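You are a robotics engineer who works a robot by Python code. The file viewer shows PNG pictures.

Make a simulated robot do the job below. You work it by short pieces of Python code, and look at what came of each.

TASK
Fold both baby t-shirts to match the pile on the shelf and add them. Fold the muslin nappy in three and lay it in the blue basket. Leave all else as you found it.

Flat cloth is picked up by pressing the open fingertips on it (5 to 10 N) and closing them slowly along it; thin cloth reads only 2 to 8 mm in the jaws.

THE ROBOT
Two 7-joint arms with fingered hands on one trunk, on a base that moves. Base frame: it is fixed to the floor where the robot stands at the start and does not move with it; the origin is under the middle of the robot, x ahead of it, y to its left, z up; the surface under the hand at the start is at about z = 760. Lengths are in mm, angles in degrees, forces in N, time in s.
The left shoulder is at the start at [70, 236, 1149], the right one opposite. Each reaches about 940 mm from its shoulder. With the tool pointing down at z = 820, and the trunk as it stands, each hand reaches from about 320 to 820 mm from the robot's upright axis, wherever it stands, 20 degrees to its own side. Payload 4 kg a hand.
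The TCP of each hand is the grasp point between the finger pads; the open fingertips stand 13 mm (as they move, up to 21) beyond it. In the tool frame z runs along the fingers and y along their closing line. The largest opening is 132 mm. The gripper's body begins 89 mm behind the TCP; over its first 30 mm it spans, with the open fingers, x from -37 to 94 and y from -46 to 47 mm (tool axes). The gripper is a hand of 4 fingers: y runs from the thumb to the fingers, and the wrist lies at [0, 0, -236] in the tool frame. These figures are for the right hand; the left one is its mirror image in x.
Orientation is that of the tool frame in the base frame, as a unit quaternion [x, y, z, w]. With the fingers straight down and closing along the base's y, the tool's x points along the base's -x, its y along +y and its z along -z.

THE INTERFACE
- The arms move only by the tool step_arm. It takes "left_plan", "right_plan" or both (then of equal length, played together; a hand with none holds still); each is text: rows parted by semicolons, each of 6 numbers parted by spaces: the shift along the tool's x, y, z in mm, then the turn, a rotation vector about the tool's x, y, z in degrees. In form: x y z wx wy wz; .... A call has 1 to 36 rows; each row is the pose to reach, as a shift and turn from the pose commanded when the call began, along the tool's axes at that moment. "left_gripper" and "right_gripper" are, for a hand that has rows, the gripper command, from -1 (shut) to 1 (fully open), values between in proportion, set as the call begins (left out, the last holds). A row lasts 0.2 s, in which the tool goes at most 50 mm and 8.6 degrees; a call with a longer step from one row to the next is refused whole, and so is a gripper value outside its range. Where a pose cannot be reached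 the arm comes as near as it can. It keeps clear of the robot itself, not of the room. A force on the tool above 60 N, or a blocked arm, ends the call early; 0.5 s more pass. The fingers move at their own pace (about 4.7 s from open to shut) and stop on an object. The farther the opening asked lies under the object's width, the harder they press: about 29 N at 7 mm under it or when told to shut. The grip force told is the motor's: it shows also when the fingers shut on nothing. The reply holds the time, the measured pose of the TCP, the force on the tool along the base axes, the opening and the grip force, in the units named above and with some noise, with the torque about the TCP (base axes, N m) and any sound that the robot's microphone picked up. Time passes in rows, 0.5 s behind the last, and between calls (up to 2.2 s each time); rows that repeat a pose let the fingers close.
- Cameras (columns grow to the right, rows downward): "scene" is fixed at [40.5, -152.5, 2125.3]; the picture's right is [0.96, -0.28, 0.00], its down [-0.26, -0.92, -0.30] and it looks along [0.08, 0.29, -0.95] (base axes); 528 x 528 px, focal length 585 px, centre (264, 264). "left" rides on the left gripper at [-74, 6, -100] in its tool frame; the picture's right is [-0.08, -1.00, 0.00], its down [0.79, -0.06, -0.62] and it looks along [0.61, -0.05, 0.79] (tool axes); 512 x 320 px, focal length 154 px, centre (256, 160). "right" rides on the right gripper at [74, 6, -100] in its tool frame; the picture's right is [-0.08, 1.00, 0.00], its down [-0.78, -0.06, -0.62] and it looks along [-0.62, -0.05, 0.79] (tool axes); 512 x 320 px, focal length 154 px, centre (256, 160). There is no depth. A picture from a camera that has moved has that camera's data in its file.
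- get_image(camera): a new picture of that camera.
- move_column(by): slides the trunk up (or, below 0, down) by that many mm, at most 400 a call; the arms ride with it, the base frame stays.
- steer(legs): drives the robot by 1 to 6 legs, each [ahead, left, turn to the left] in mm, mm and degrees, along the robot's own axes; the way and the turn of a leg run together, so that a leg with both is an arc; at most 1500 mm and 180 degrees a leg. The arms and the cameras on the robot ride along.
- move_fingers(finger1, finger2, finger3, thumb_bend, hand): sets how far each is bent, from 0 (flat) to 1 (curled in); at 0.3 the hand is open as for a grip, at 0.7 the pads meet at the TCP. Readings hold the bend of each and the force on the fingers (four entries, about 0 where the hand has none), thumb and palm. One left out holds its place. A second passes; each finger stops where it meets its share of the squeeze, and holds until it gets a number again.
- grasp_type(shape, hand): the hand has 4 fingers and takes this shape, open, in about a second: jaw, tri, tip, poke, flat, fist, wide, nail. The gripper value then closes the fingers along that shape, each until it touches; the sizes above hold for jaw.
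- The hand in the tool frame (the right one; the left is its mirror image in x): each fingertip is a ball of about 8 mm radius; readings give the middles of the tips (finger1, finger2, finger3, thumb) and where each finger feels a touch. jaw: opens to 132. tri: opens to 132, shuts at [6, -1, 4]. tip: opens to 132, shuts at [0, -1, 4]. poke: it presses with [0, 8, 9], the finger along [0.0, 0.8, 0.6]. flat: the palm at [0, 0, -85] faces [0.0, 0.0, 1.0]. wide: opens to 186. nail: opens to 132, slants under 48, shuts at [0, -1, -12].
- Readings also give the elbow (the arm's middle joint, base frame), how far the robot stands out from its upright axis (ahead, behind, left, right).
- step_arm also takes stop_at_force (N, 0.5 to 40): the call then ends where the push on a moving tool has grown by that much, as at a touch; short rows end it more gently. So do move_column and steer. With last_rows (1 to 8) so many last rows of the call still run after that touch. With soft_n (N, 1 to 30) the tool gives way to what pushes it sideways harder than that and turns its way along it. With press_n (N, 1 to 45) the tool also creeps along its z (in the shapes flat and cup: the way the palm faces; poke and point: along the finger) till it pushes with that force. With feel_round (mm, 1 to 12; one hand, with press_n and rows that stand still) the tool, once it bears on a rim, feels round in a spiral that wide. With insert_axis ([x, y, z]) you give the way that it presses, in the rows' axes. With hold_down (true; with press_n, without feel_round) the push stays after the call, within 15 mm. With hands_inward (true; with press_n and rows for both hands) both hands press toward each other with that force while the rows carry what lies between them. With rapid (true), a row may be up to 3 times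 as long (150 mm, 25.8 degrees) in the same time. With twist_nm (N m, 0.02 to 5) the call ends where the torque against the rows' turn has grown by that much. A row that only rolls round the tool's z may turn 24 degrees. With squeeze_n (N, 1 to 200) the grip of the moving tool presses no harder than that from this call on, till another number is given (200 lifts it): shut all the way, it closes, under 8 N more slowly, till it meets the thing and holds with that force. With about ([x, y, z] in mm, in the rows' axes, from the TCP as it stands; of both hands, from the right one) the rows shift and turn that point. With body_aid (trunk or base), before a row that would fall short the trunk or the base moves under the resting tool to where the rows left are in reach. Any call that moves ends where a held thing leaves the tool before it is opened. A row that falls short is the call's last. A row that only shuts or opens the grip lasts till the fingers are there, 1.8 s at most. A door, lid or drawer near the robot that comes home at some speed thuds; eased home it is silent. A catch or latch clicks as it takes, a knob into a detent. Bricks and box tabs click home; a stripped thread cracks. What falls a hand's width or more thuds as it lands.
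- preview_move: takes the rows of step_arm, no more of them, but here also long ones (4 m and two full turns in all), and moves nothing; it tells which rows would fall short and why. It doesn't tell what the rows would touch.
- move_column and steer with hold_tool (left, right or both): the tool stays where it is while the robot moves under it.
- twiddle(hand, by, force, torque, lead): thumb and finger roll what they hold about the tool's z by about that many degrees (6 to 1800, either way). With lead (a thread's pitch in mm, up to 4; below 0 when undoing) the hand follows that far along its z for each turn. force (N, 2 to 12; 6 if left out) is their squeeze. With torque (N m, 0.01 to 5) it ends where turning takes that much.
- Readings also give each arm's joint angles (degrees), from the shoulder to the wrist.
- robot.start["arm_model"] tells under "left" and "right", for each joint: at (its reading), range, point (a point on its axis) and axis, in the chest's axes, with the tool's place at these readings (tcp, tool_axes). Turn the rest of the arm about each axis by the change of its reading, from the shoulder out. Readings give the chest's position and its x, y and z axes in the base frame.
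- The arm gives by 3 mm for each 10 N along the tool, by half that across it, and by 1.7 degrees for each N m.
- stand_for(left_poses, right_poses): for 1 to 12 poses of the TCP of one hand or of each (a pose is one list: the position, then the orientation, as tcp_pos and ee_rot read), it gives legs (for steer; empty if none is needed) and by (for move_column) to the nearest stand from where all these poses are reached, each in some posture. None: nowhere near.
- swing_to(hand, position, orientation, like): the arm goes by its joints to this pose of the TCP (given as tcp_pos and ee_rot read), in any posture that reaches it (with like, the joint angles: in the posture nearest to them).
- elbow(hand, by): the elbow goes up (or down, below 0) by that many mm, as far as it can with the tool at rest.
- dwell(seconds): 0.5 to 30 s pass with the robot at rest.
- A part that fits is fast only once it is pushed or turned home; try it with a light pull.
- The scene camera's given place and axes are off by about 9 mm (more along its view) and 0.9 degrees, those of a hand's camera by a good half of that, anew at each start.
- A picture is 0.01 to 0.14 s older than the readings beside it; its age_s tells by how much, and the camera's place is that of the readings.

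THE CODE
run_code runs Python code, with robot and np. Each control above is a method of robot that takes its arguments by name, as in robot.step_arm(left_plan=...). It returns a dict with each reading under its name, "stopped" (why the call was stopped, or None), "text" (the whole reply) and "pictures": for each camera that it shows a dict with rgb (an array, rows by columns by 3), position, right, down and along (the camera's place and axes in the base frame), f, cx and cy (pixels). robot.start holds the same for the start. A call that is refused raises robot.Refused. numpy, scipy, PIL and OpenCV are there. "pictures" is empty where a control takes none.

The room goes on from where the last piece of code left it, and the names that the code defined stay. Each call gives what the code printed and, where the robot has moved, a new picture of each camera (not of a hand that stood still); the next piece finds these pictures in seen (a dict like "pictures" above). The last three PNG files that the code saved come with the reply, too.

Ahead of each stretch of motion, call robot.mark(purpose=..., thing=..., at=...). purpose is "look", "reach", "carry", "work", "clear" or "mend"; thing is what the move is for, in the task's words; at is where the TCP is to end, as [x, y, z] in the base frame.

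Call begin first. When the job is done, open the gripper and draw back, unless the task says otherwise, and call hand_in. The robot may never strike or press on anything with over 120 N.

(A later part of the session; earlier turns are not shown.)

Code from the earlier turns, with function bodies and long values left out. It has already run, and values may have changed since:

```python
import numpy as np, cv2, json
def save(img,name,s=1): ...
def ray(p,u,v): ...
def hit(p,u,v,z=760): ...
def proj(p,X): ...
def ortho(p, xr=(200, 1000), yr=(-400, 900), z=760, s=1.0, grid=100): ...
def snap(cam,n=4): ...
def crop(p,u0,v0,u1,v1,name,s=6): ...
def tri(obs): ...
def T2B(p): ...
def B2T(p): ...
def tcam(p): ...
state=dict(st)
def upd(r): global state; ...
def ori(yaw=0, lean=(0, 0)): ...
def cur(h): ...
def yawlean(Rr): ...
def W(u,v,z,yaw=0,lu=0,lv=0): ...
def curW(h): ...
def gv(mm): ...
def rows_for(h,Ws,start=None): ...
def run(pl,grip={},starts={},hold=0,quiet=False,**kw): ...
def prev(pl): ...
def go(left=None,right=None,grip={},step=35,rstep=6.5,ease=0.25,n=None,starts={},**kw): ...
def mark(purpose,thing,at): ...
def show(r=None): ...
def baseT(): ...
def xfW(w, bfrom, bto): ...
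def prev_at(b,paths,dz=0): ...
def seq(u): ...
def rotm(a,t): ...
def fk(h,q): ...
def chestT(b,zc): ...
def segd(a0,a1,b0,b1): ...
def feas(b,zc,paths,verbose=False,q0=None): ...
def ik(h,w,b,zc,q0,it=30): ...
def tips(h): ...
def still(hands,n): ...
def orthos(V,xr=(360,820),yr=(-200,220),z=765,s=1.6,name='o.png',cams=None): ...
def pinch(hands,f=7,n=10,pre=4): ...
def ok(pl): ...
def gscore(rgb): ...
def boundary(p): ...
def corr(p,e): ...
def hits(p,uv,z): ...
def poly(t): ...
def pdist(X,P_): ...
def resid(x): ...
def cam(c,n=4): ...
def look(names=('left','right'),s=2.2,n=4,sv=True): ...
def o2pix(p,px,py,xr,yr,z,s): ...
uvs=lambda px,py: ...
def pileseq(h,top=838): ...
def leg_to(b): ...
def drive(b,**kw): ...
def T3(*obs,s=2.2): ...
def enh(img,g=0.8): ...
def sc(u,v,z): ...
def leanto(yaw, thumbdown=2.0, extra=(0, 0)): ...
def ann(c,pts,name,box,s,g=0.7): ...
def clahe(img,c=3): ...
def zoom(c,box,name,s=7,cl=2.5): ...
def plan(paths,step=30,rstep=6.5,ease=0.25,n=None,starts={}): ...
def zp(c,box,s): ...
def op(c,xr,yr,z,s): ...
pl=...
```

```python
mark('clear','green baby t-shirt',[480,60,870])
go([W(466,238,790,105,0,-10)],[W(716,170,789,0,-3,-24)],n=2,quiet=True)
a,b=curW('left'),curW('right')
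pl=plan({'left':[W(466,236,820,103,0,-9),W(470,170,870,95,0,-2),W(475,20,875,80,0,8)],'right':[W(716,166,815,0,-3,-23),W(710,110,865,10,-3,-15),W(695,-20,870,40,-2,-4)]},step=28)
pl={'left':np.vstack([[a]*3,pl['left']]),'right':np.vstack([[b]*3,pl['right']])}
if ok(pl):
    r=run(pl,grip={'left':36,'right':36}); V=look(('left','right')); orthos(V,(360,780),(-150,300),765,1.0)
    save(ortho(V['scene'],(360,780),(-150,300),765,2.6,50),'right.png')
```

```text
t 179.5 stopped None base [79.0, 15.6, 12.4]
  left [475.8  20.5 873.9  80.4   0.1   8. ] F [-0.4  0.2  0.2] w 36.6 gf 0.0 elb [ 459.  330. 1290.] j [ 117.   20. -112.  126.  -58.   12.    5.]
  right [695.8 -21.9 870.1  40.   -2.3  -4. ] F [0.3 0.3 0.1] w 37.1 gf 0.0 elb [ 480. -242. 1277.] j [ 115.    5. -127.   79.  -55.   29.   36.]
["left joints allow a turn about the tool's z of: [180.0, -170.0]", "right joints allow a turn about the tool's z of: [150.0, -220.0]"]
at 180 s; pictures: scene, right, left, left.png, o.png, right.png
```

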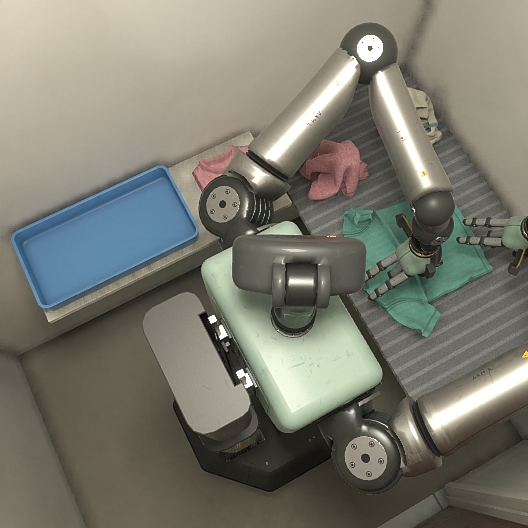

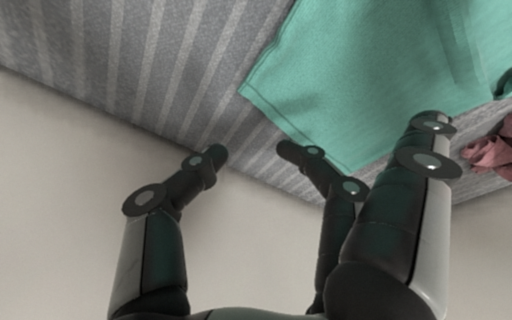

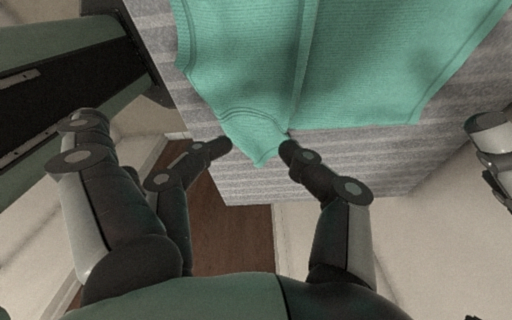

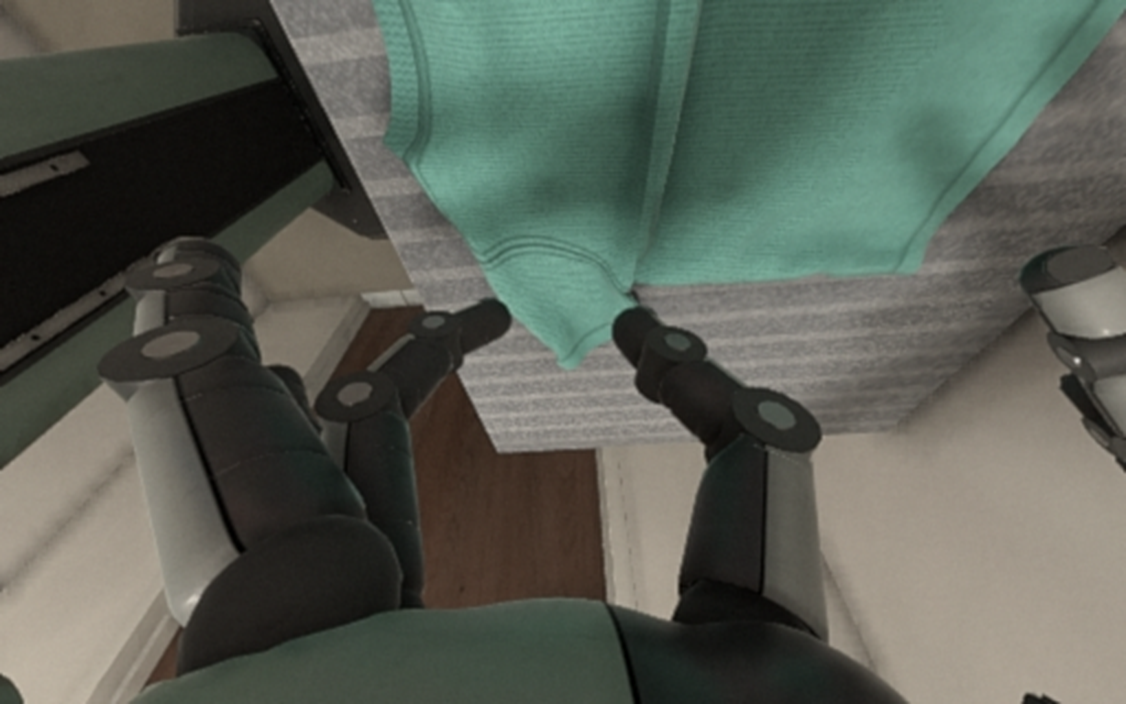

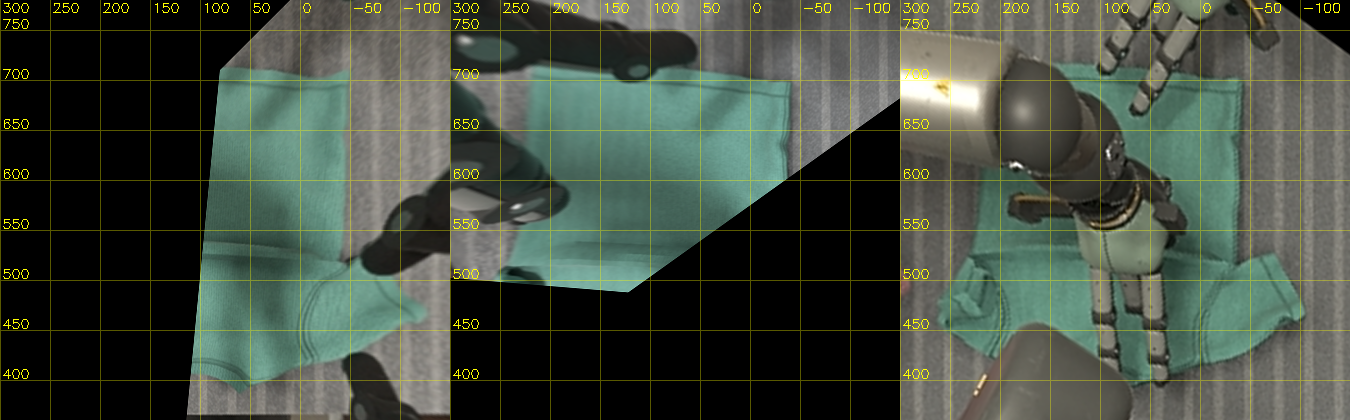

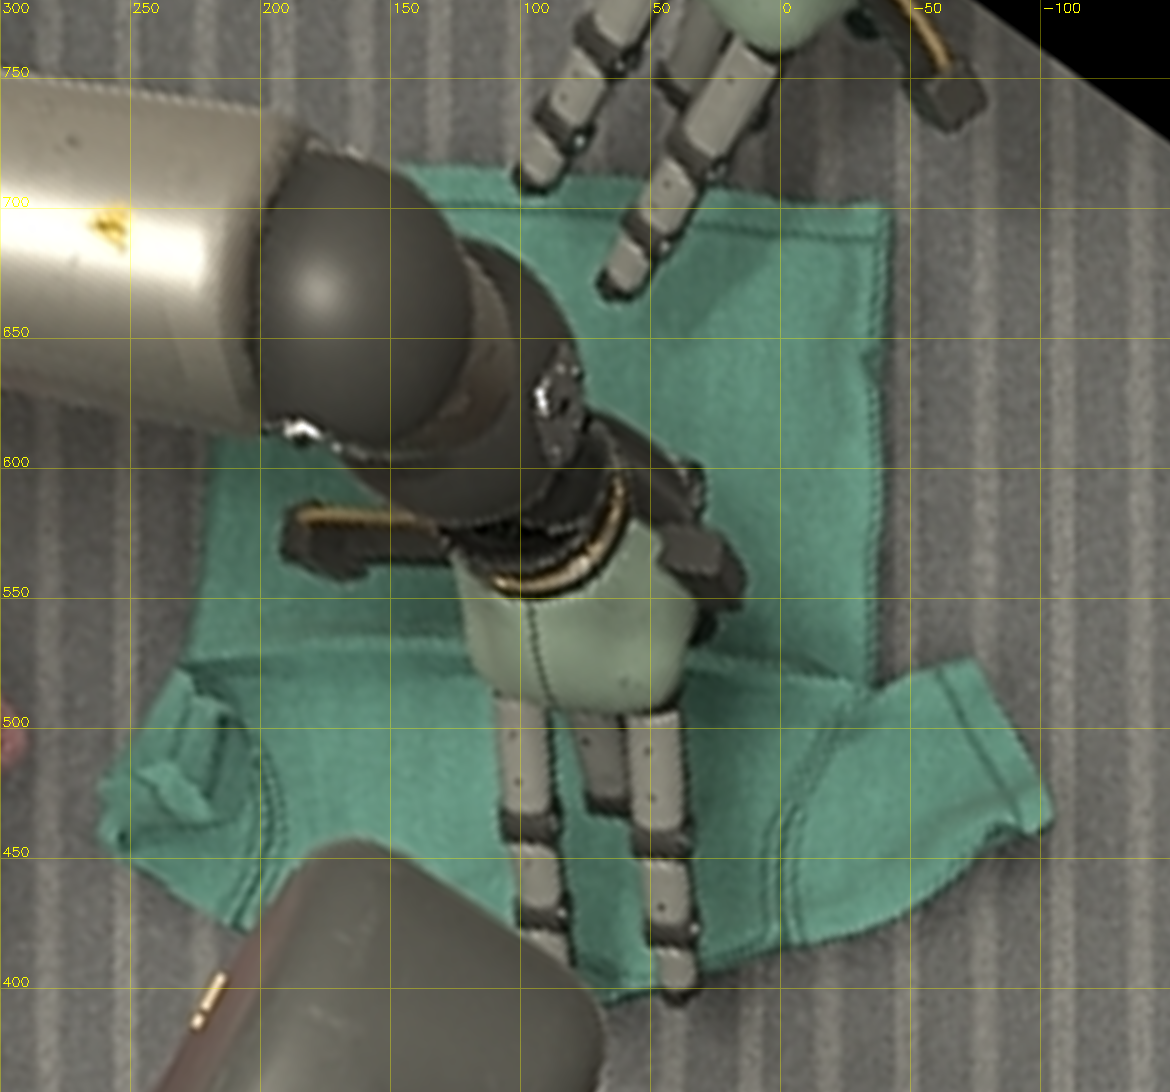

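```python
pl=plan({'left':[W(484,-60,825,108,1,5),W(487,-75,783,117,*leanto(117,2))],'right':[W(678,-27,825,78,1,-1),W(672,-28,781,90,2,0)]},step=20,rstep=7)
if ok(pl):
    mark('reach','green baby t-shirt',[672,-28,776])
    run(pl,grip={'left':32,'right':32},quiet=True); V=look(sv=False); pre=np.hstack([V['left']['rgb'],V['right']['rgb']]); save(pre,'pre.png',1.35)
    mark('work','green baby t-shirt',[672,-28,776])
    r=pinch(['left','right'],f=6,n=8,pre=5)
    for h in ('left','right'): print(h,state[h+'_fingertips'])
    V=look()
```

```text
touch [('left', array([486.6, -75.3, 776.3]), 4.5), ('right', array([672.2, -27.2, 773.6]), 6.6)]
t 188.3 stopped None base [79.0, 15.6, 12.4]
  left [486.9 -75.3 775.5 116.9   1.4   0.8] F [1.  1.2 7.2] w 6.9 gf 29.3 elb [ 495.  187. 1211.] j [ 102.   -3. -114.  102.  -62.    8.   41.]
  right [671.5 -26.7 771.8  89.8   2.1  -0.1] F [-0.9 -0.4  6.8] w 7.0 gf 29.0 elb [ 498. -218. 1213.] j [ 104.    1. -129.   74.  -57.   26.  -15.]
["left joints allow a turn about the tool's z of: [190.0, -140.0]", "right joints allow a turn about the tool's z of: [200.0, -170.0]"]
left [[-22.5, 77.6, 3.9], [0.1, -1.9, 1.9], [23.0, 77.0, 3.2], [0.0, -18.8, 2.8]]
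right [[23.6, 81.4, 3.1], [-0.7, 16.9, 2.7], [-23.3, 88.7, -1.8], [-0.6, -0.7, 2.4]]
at 188 s; pictures: scene, right, left, pre.png, left.png, right.png
```

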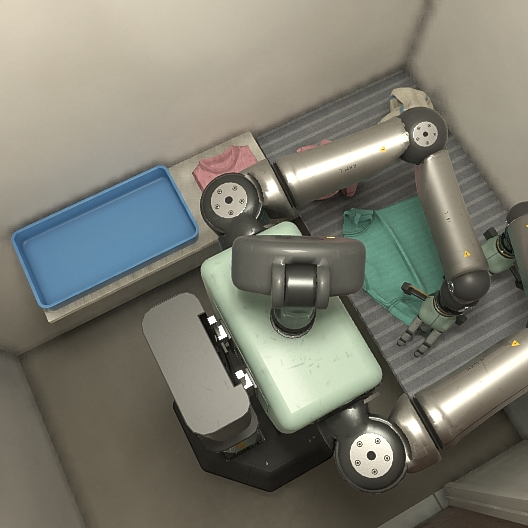

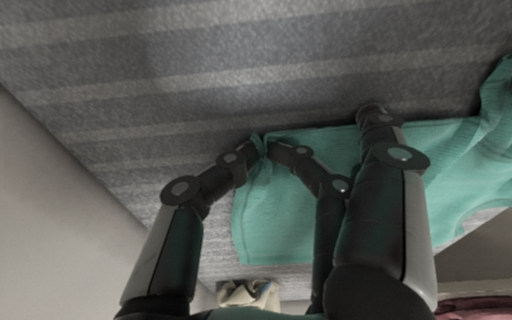

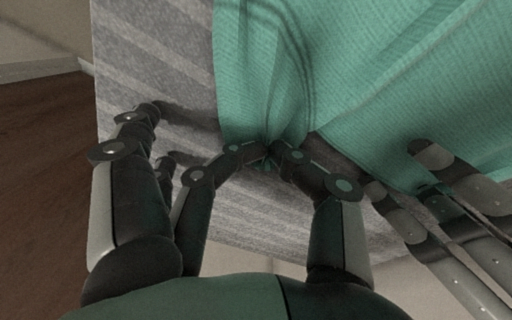

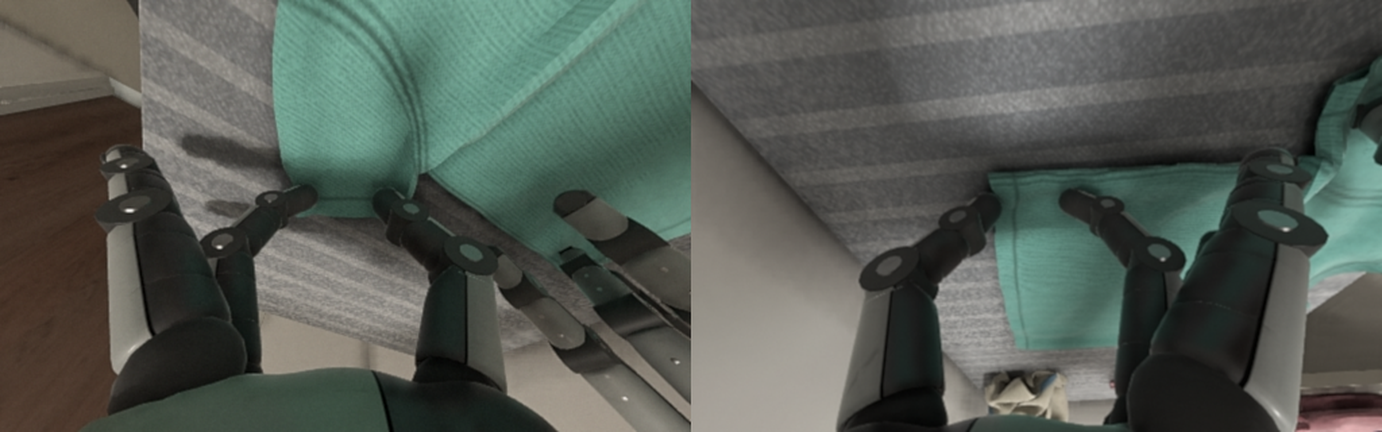

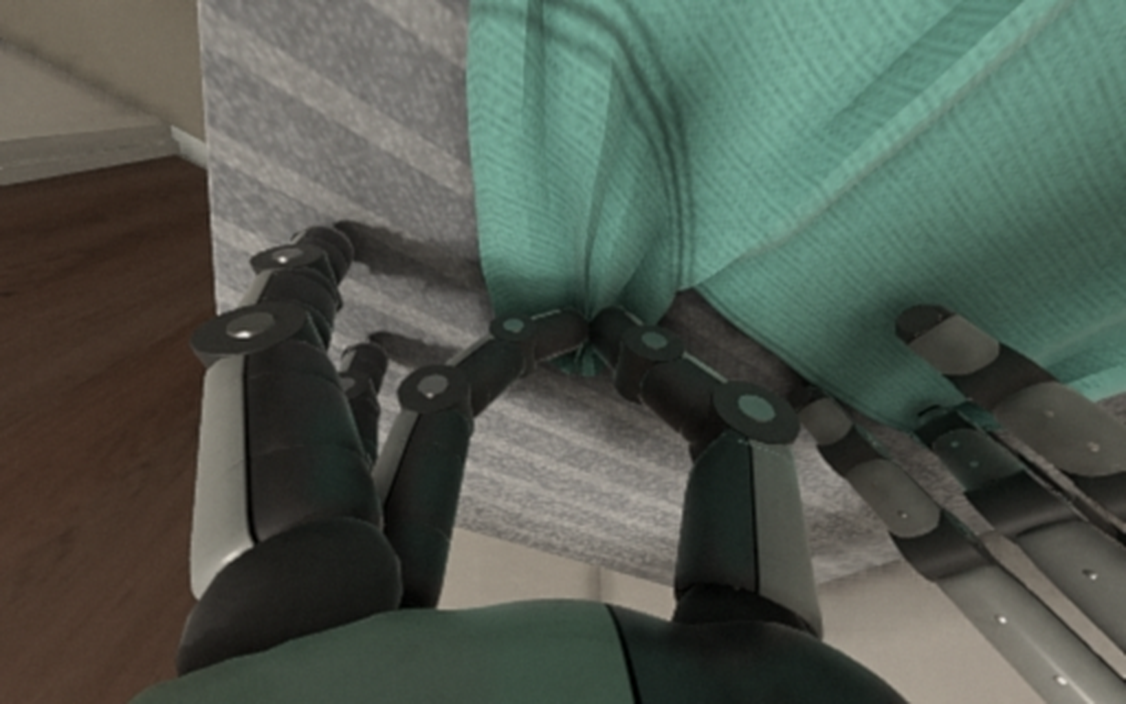

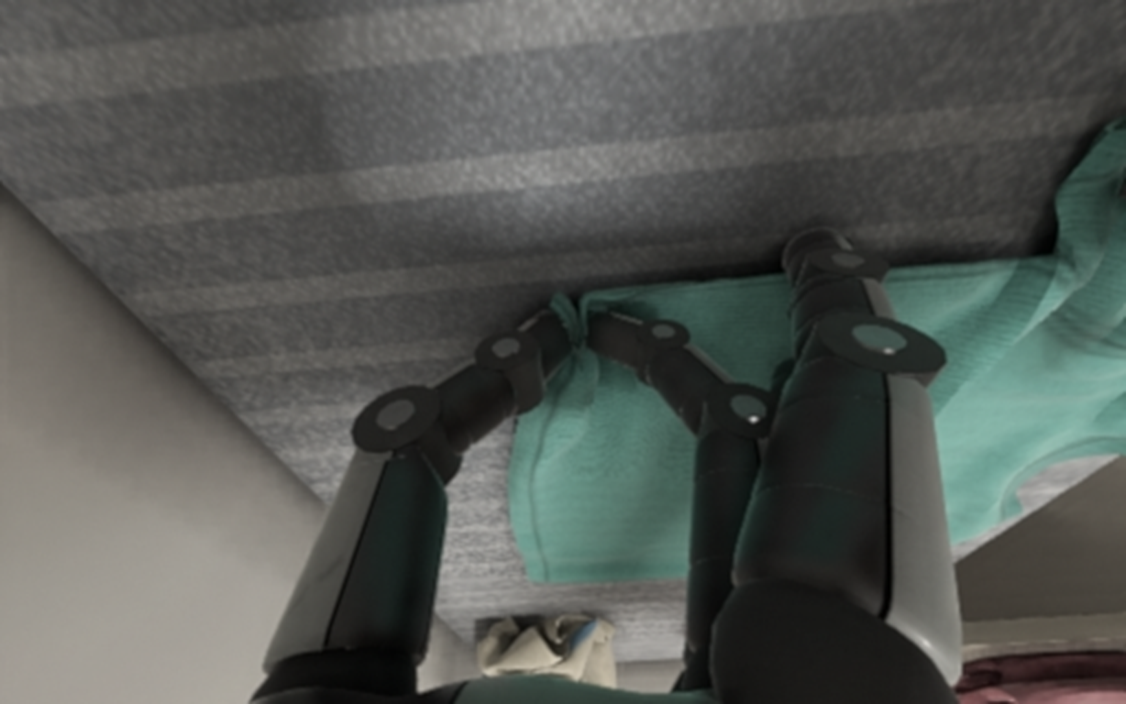

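```python
pl=plan({'left':[W(490,-100,788,117,0,5),W(505,-178,790,115,0,14)],'right':[W(690,-48,784,90,0,0),W(717,-113,786,90,0,0)]},step=14)
if ok(pl):
    mark('work','green baby t-shirt',[717,-113,786])
    r=run(pl); V=look(); save(ortho(V['scene'],(360,800),(-220,260),765,2.4,50),'o.png')
```

```text
t 191.0 stopped None base [79.0, 15.6, 12.4]
  left [ 504.3 -178.5  787.3  115.3    0.5   14.1] F [-0.1  0.3 -0.2] w 6.7 gf 29.6 elb [ 494.  165. 1191.] j [  99.   -7. -110.   93.  -54.    5.   36.]
  right [ 717.1 -114.1  784.    90.3    0.2   -0. ] F [-0.4  0.1 -0.3] w 7.0 gf 28.8 elb [ 497. -274. 1208.] j [ 103.   11. -127.   70.  -61.   23.  -29.]
["left joints allow a turn about the tool's z of: [150.0, -150.0]", "right joints allow a turn about the tool's z of: [210.0, -150.0]"]
at 191 s; pictures: scene, right, left, left.png, right.png, o.png
```

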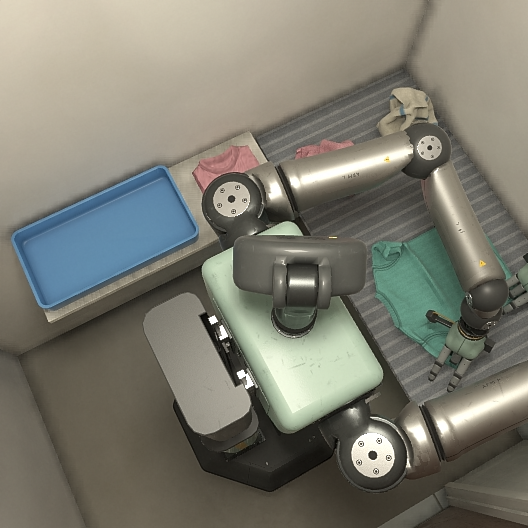

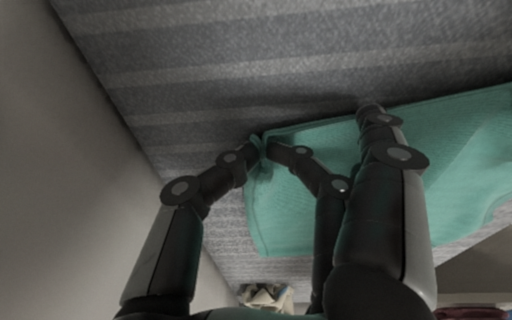

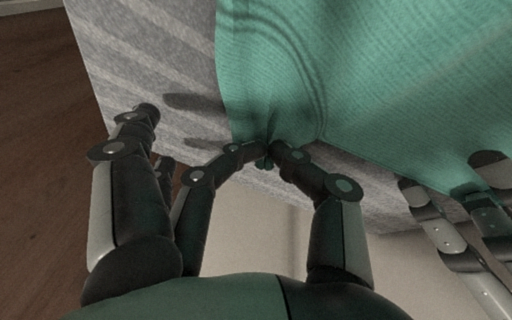

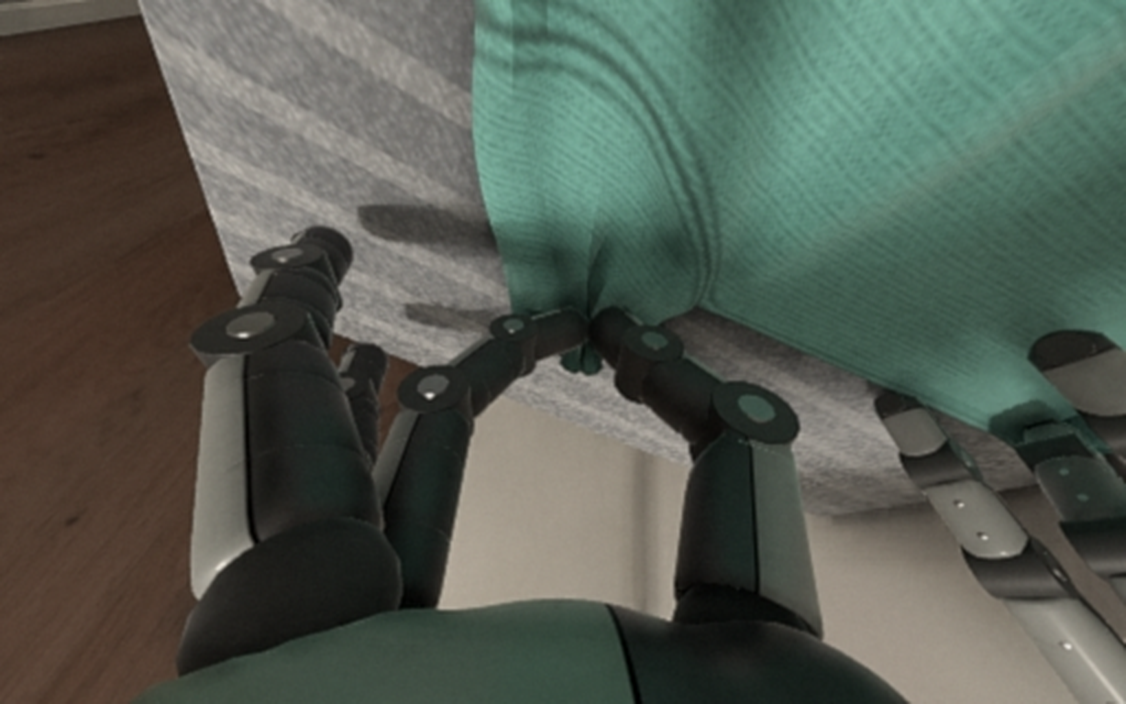

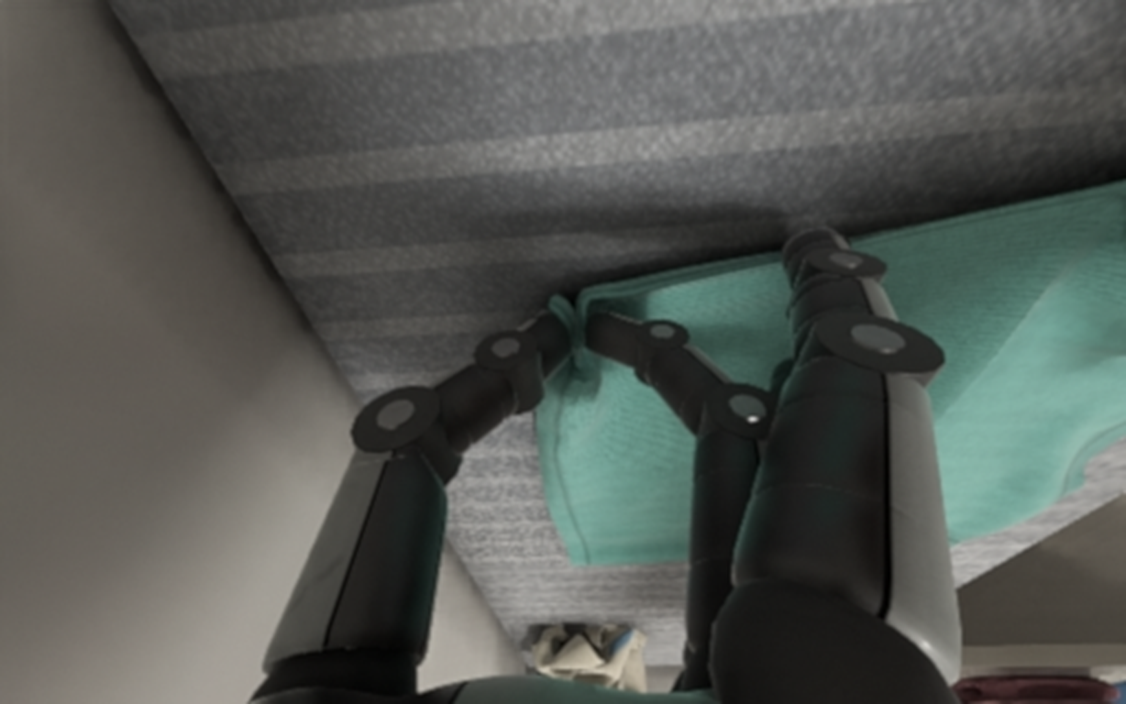

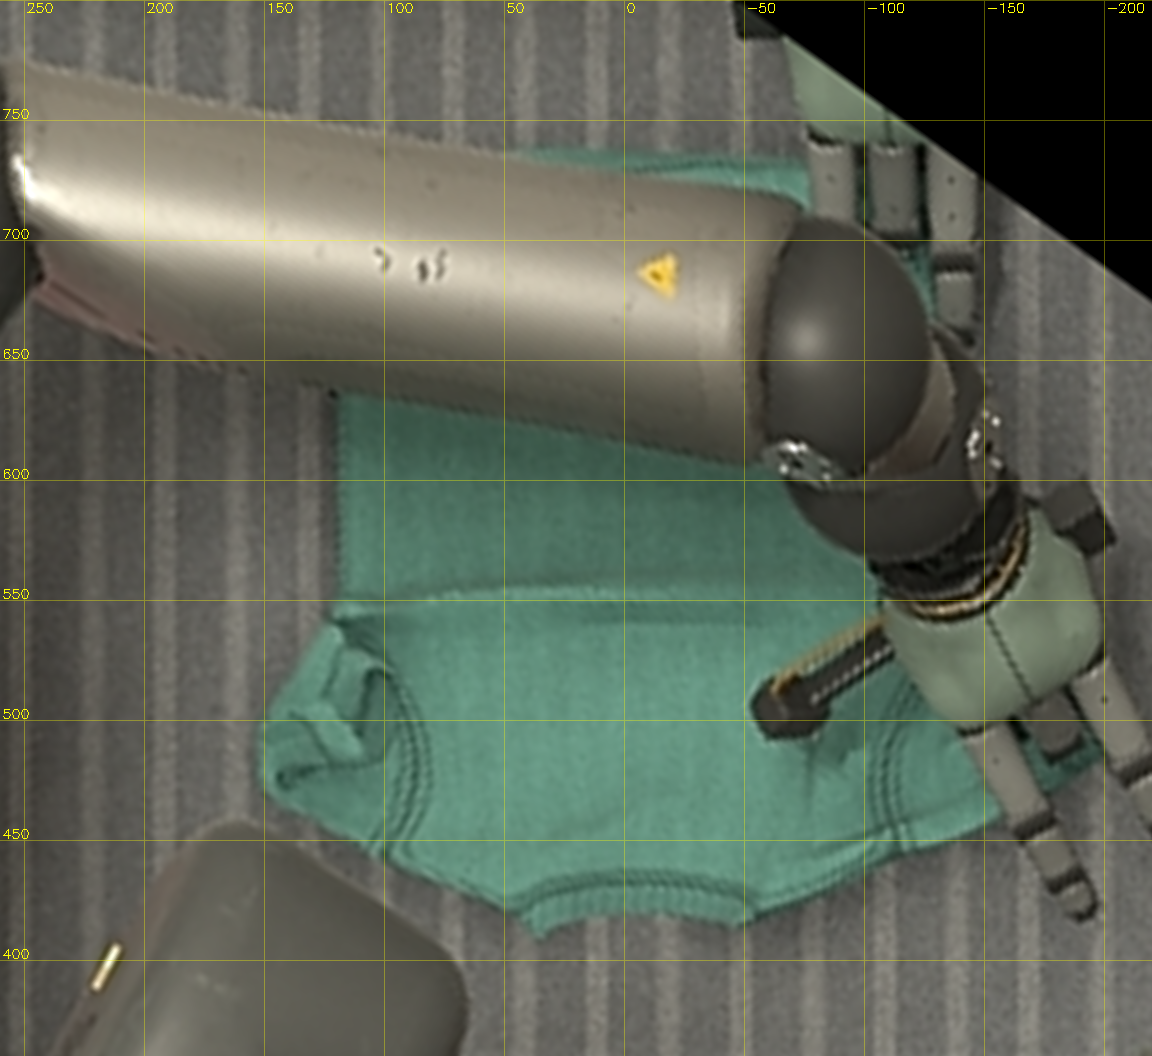

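```python
pl=plan({'left':[W(504,-140,835,105,0,11),W(502,-80,862,90,0,8),W(504,-25,825,75,0,8),W(505,6,789,65,0,8)],
         'right':[W(717,-103,805,90,0,2),W(717,-80,818,90,0,5),W(717,-60,803,90,0,8),W(717,-48,787,90,0,10)]},step=14)
if ok(pl):
    mark('work','green baby t-shirt',[505,6,789])
    r=run(pl); V=look(); orthos(V,(380,780),(-130,150),768,1.6)
```

```text
t 196.7 stopped None base [79.0, 15.6, 12.4]
  left [506.    6.9 789.4  65.1  -0.    7.8] F [ 0.1 -0.4  0.3] w 6.7 gf 29.5 elb [ 485.  292. 1247.] j [ 109.   14. -122.  116.  -50.    4.  -16.]
  right [717.4 -46.9 787.1  89.9  -0.2   9.7] F [-0.4  0.2  0.1] w 7.0 gf 28.6 elb [ 493. -164. 1193.] j [ 101.   -8. -131.   55.  -69.   28.  -27.]
["left joints allow a turn about the tool's z of: [160.0, -190.0]", "right joints allow a turn about the tool's z of: [210.0, -150.0]"]
at 197 s; pictures: scene, right, left, left.png, right.png, o.png
```

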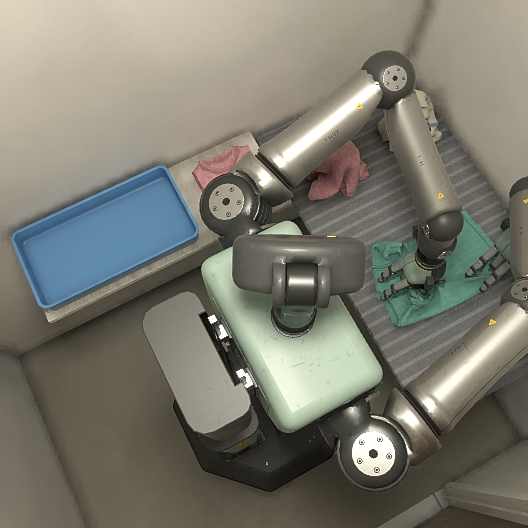

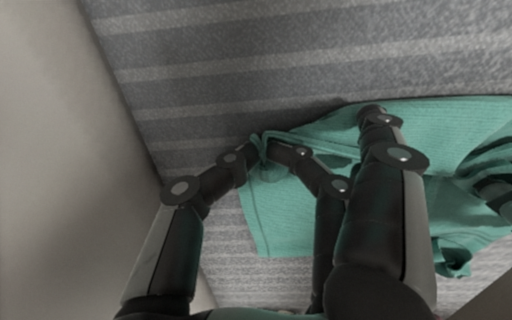

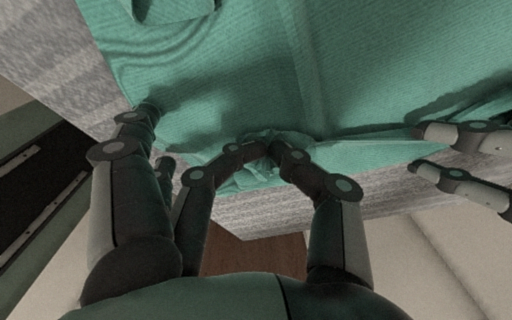

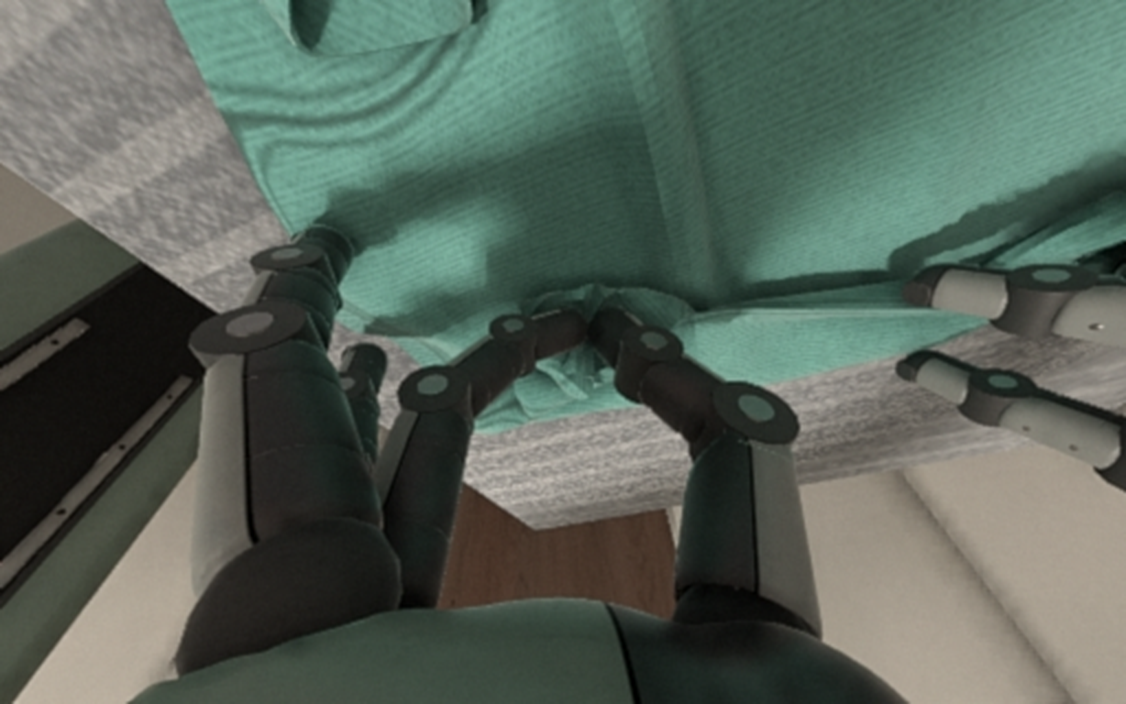

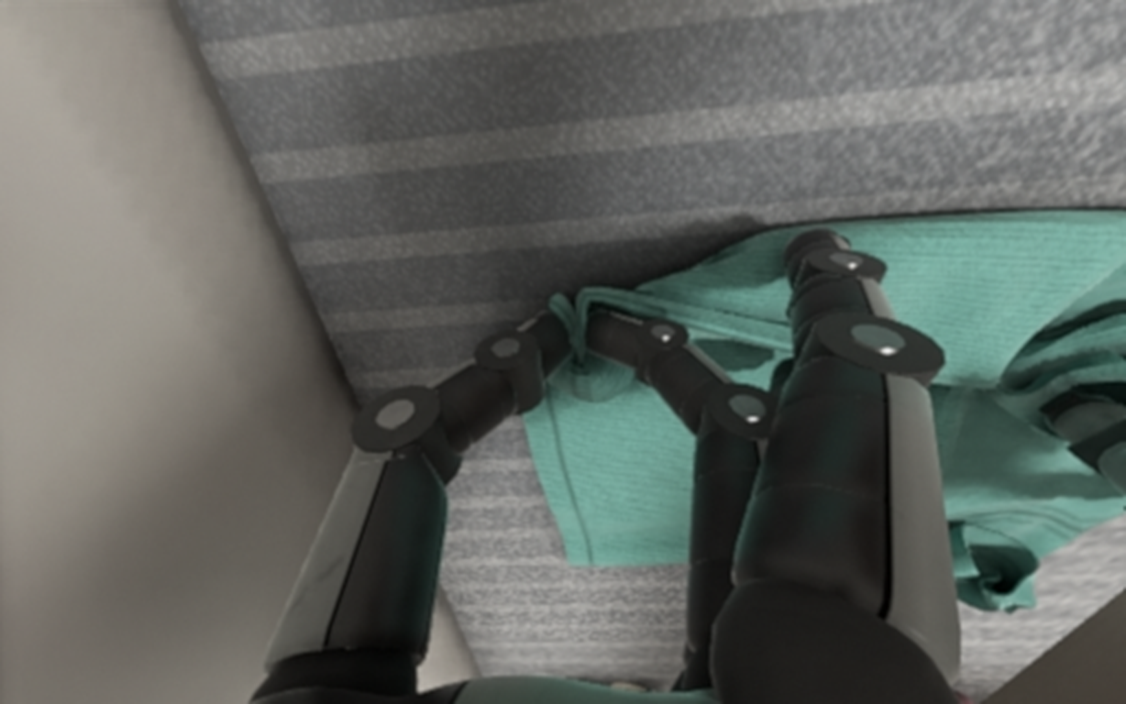

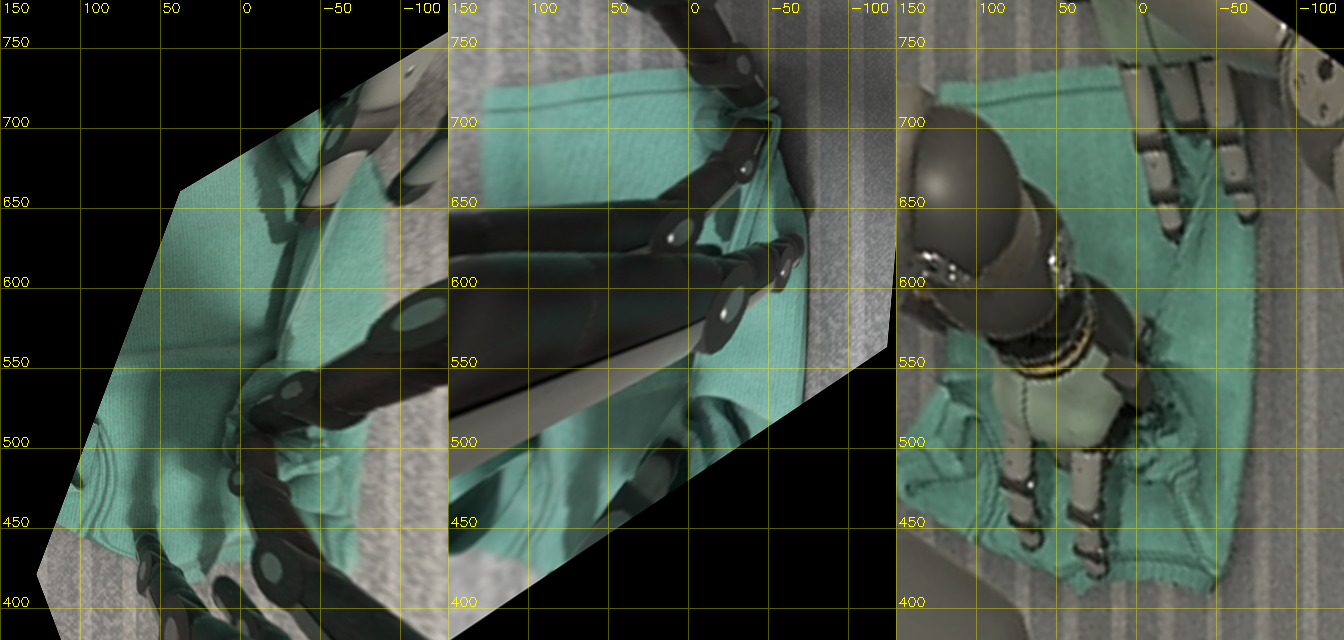

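```python
mark('work','green baby t-shirt',[505,-6,786])
go([W(505,-7,786,65,0,10)],[W(719,-61,783,90,0,10)],n=3,quiet=True)
mark('reach','green baby t-shirt',[495,120,860])
a,b=curW('left'),curW('right')
pl=plan({'left':[W(505,-2,815,65,0,9),W(500,50,860,65,0,4),W(490,125,860,65,0,-3)],'right':[W(719,-56,812,90,0,8),W(712,0,858,90,0,0),W(702,95,860,90,0,-14)]},step=24)
pl={'left':np.vstack([[a]*4,pl['left']]),'right':np.vstack([[b]*4,pl['right']])}
if ok(pl):
    r=run(pl,grip={'left':32,'right':32}); V=look(); orthos(V,(380,780),(-120,180),768,1.55)
```

```text
t 202.2 stopped None base [79.0, 15.6, 12.4]
  left [489.8 124.9 860.3  64.7   0.1  -3.3] F [ 0.  -0.3  0.4] w 33.0 gf 0.1 elb [ 440.  353. 1313.] j [ 123.   24. -123.  128.  -61.   14.  -17.]
  right [701.6  95.4 860.3  90.1  -0.3 -13.7] F [0.1 0.2 0. ] w 33.3 gf 0.1 elb [ 494. -188. 1214.] j [ 103.   -3. -112.   61.  -62.   27.  -20.]
["left joints allow a turn about the tool's z of: [160.0, -190.0]", "right joints allow a turn about the tool's z of: [210.0, -180.0]"]
at 202 s; pictures: scene, right, left, left.png, right.png, o.png
```

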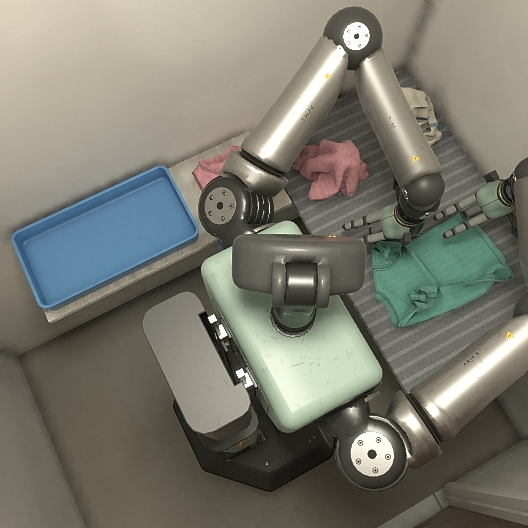

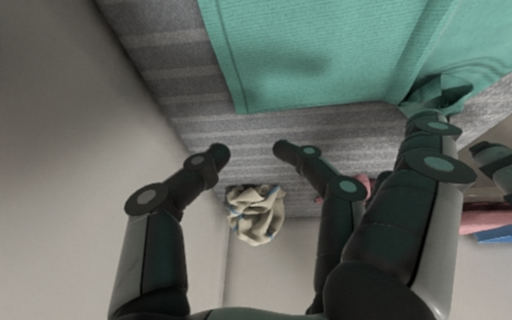

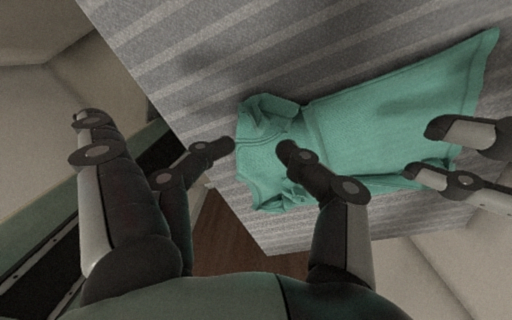

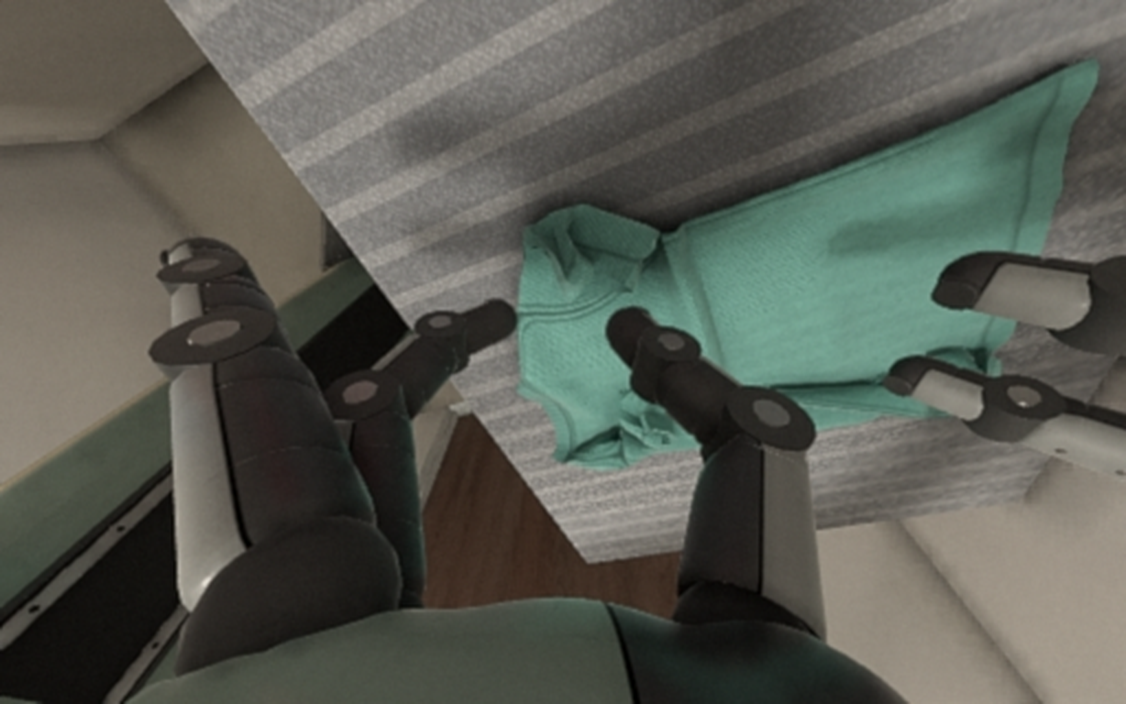

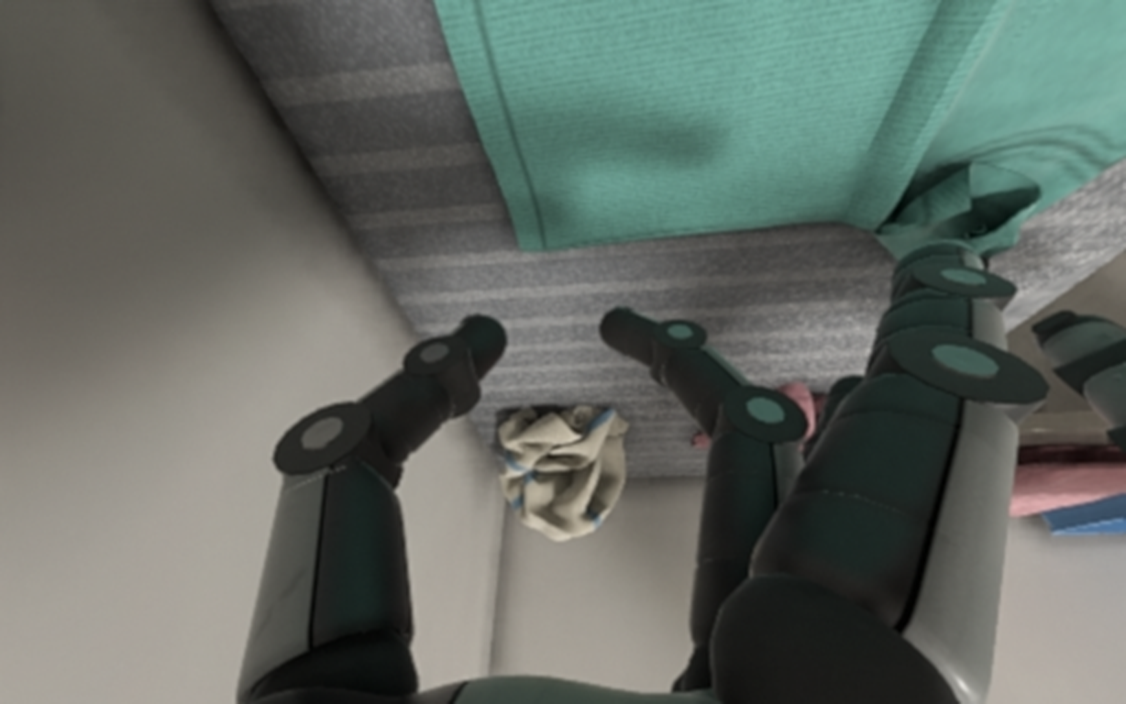

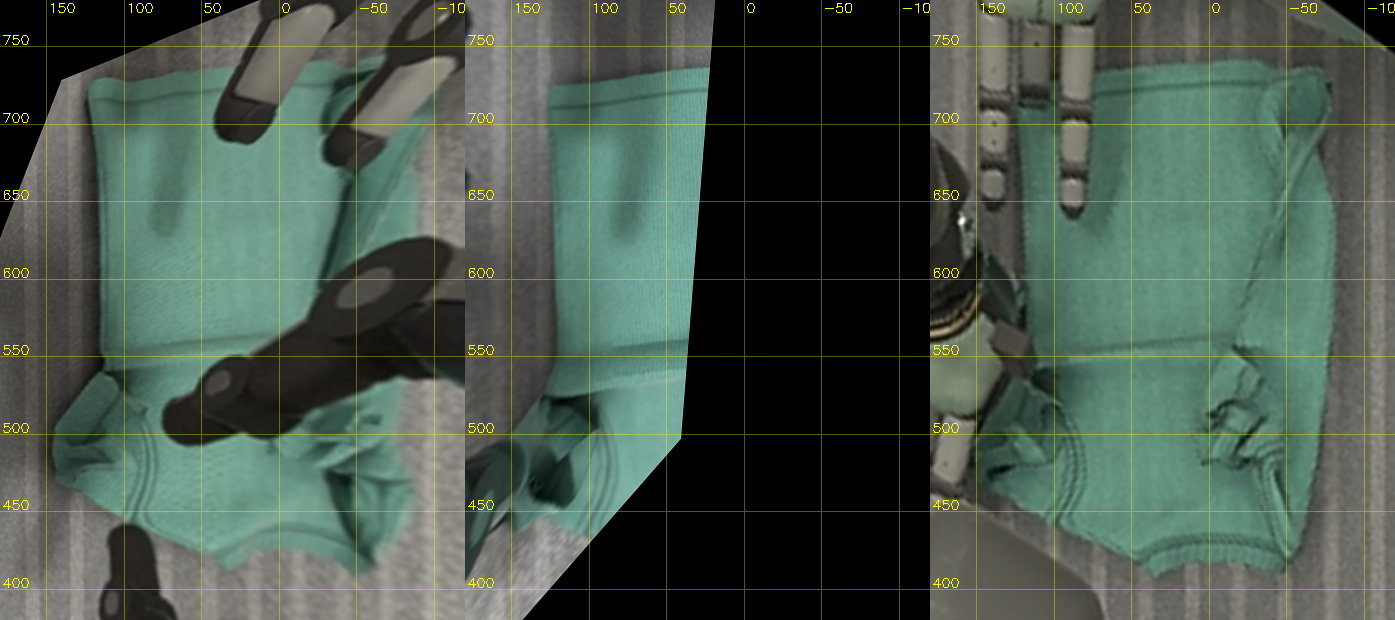

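```python
V=look(sv=False,n=10)
save(clahe(ortho(V['scene'],(390,760),(-110,170),770,3.4,0),2),'c1.png')
zoom('left',(225,80,345,225),'c2.png',8,1.5)
zoom('right',(385,55,485,135),'c3.png',10,1.5)
```

```text
at 202 s; pictures: c1.png, c2.png, c3.png
```

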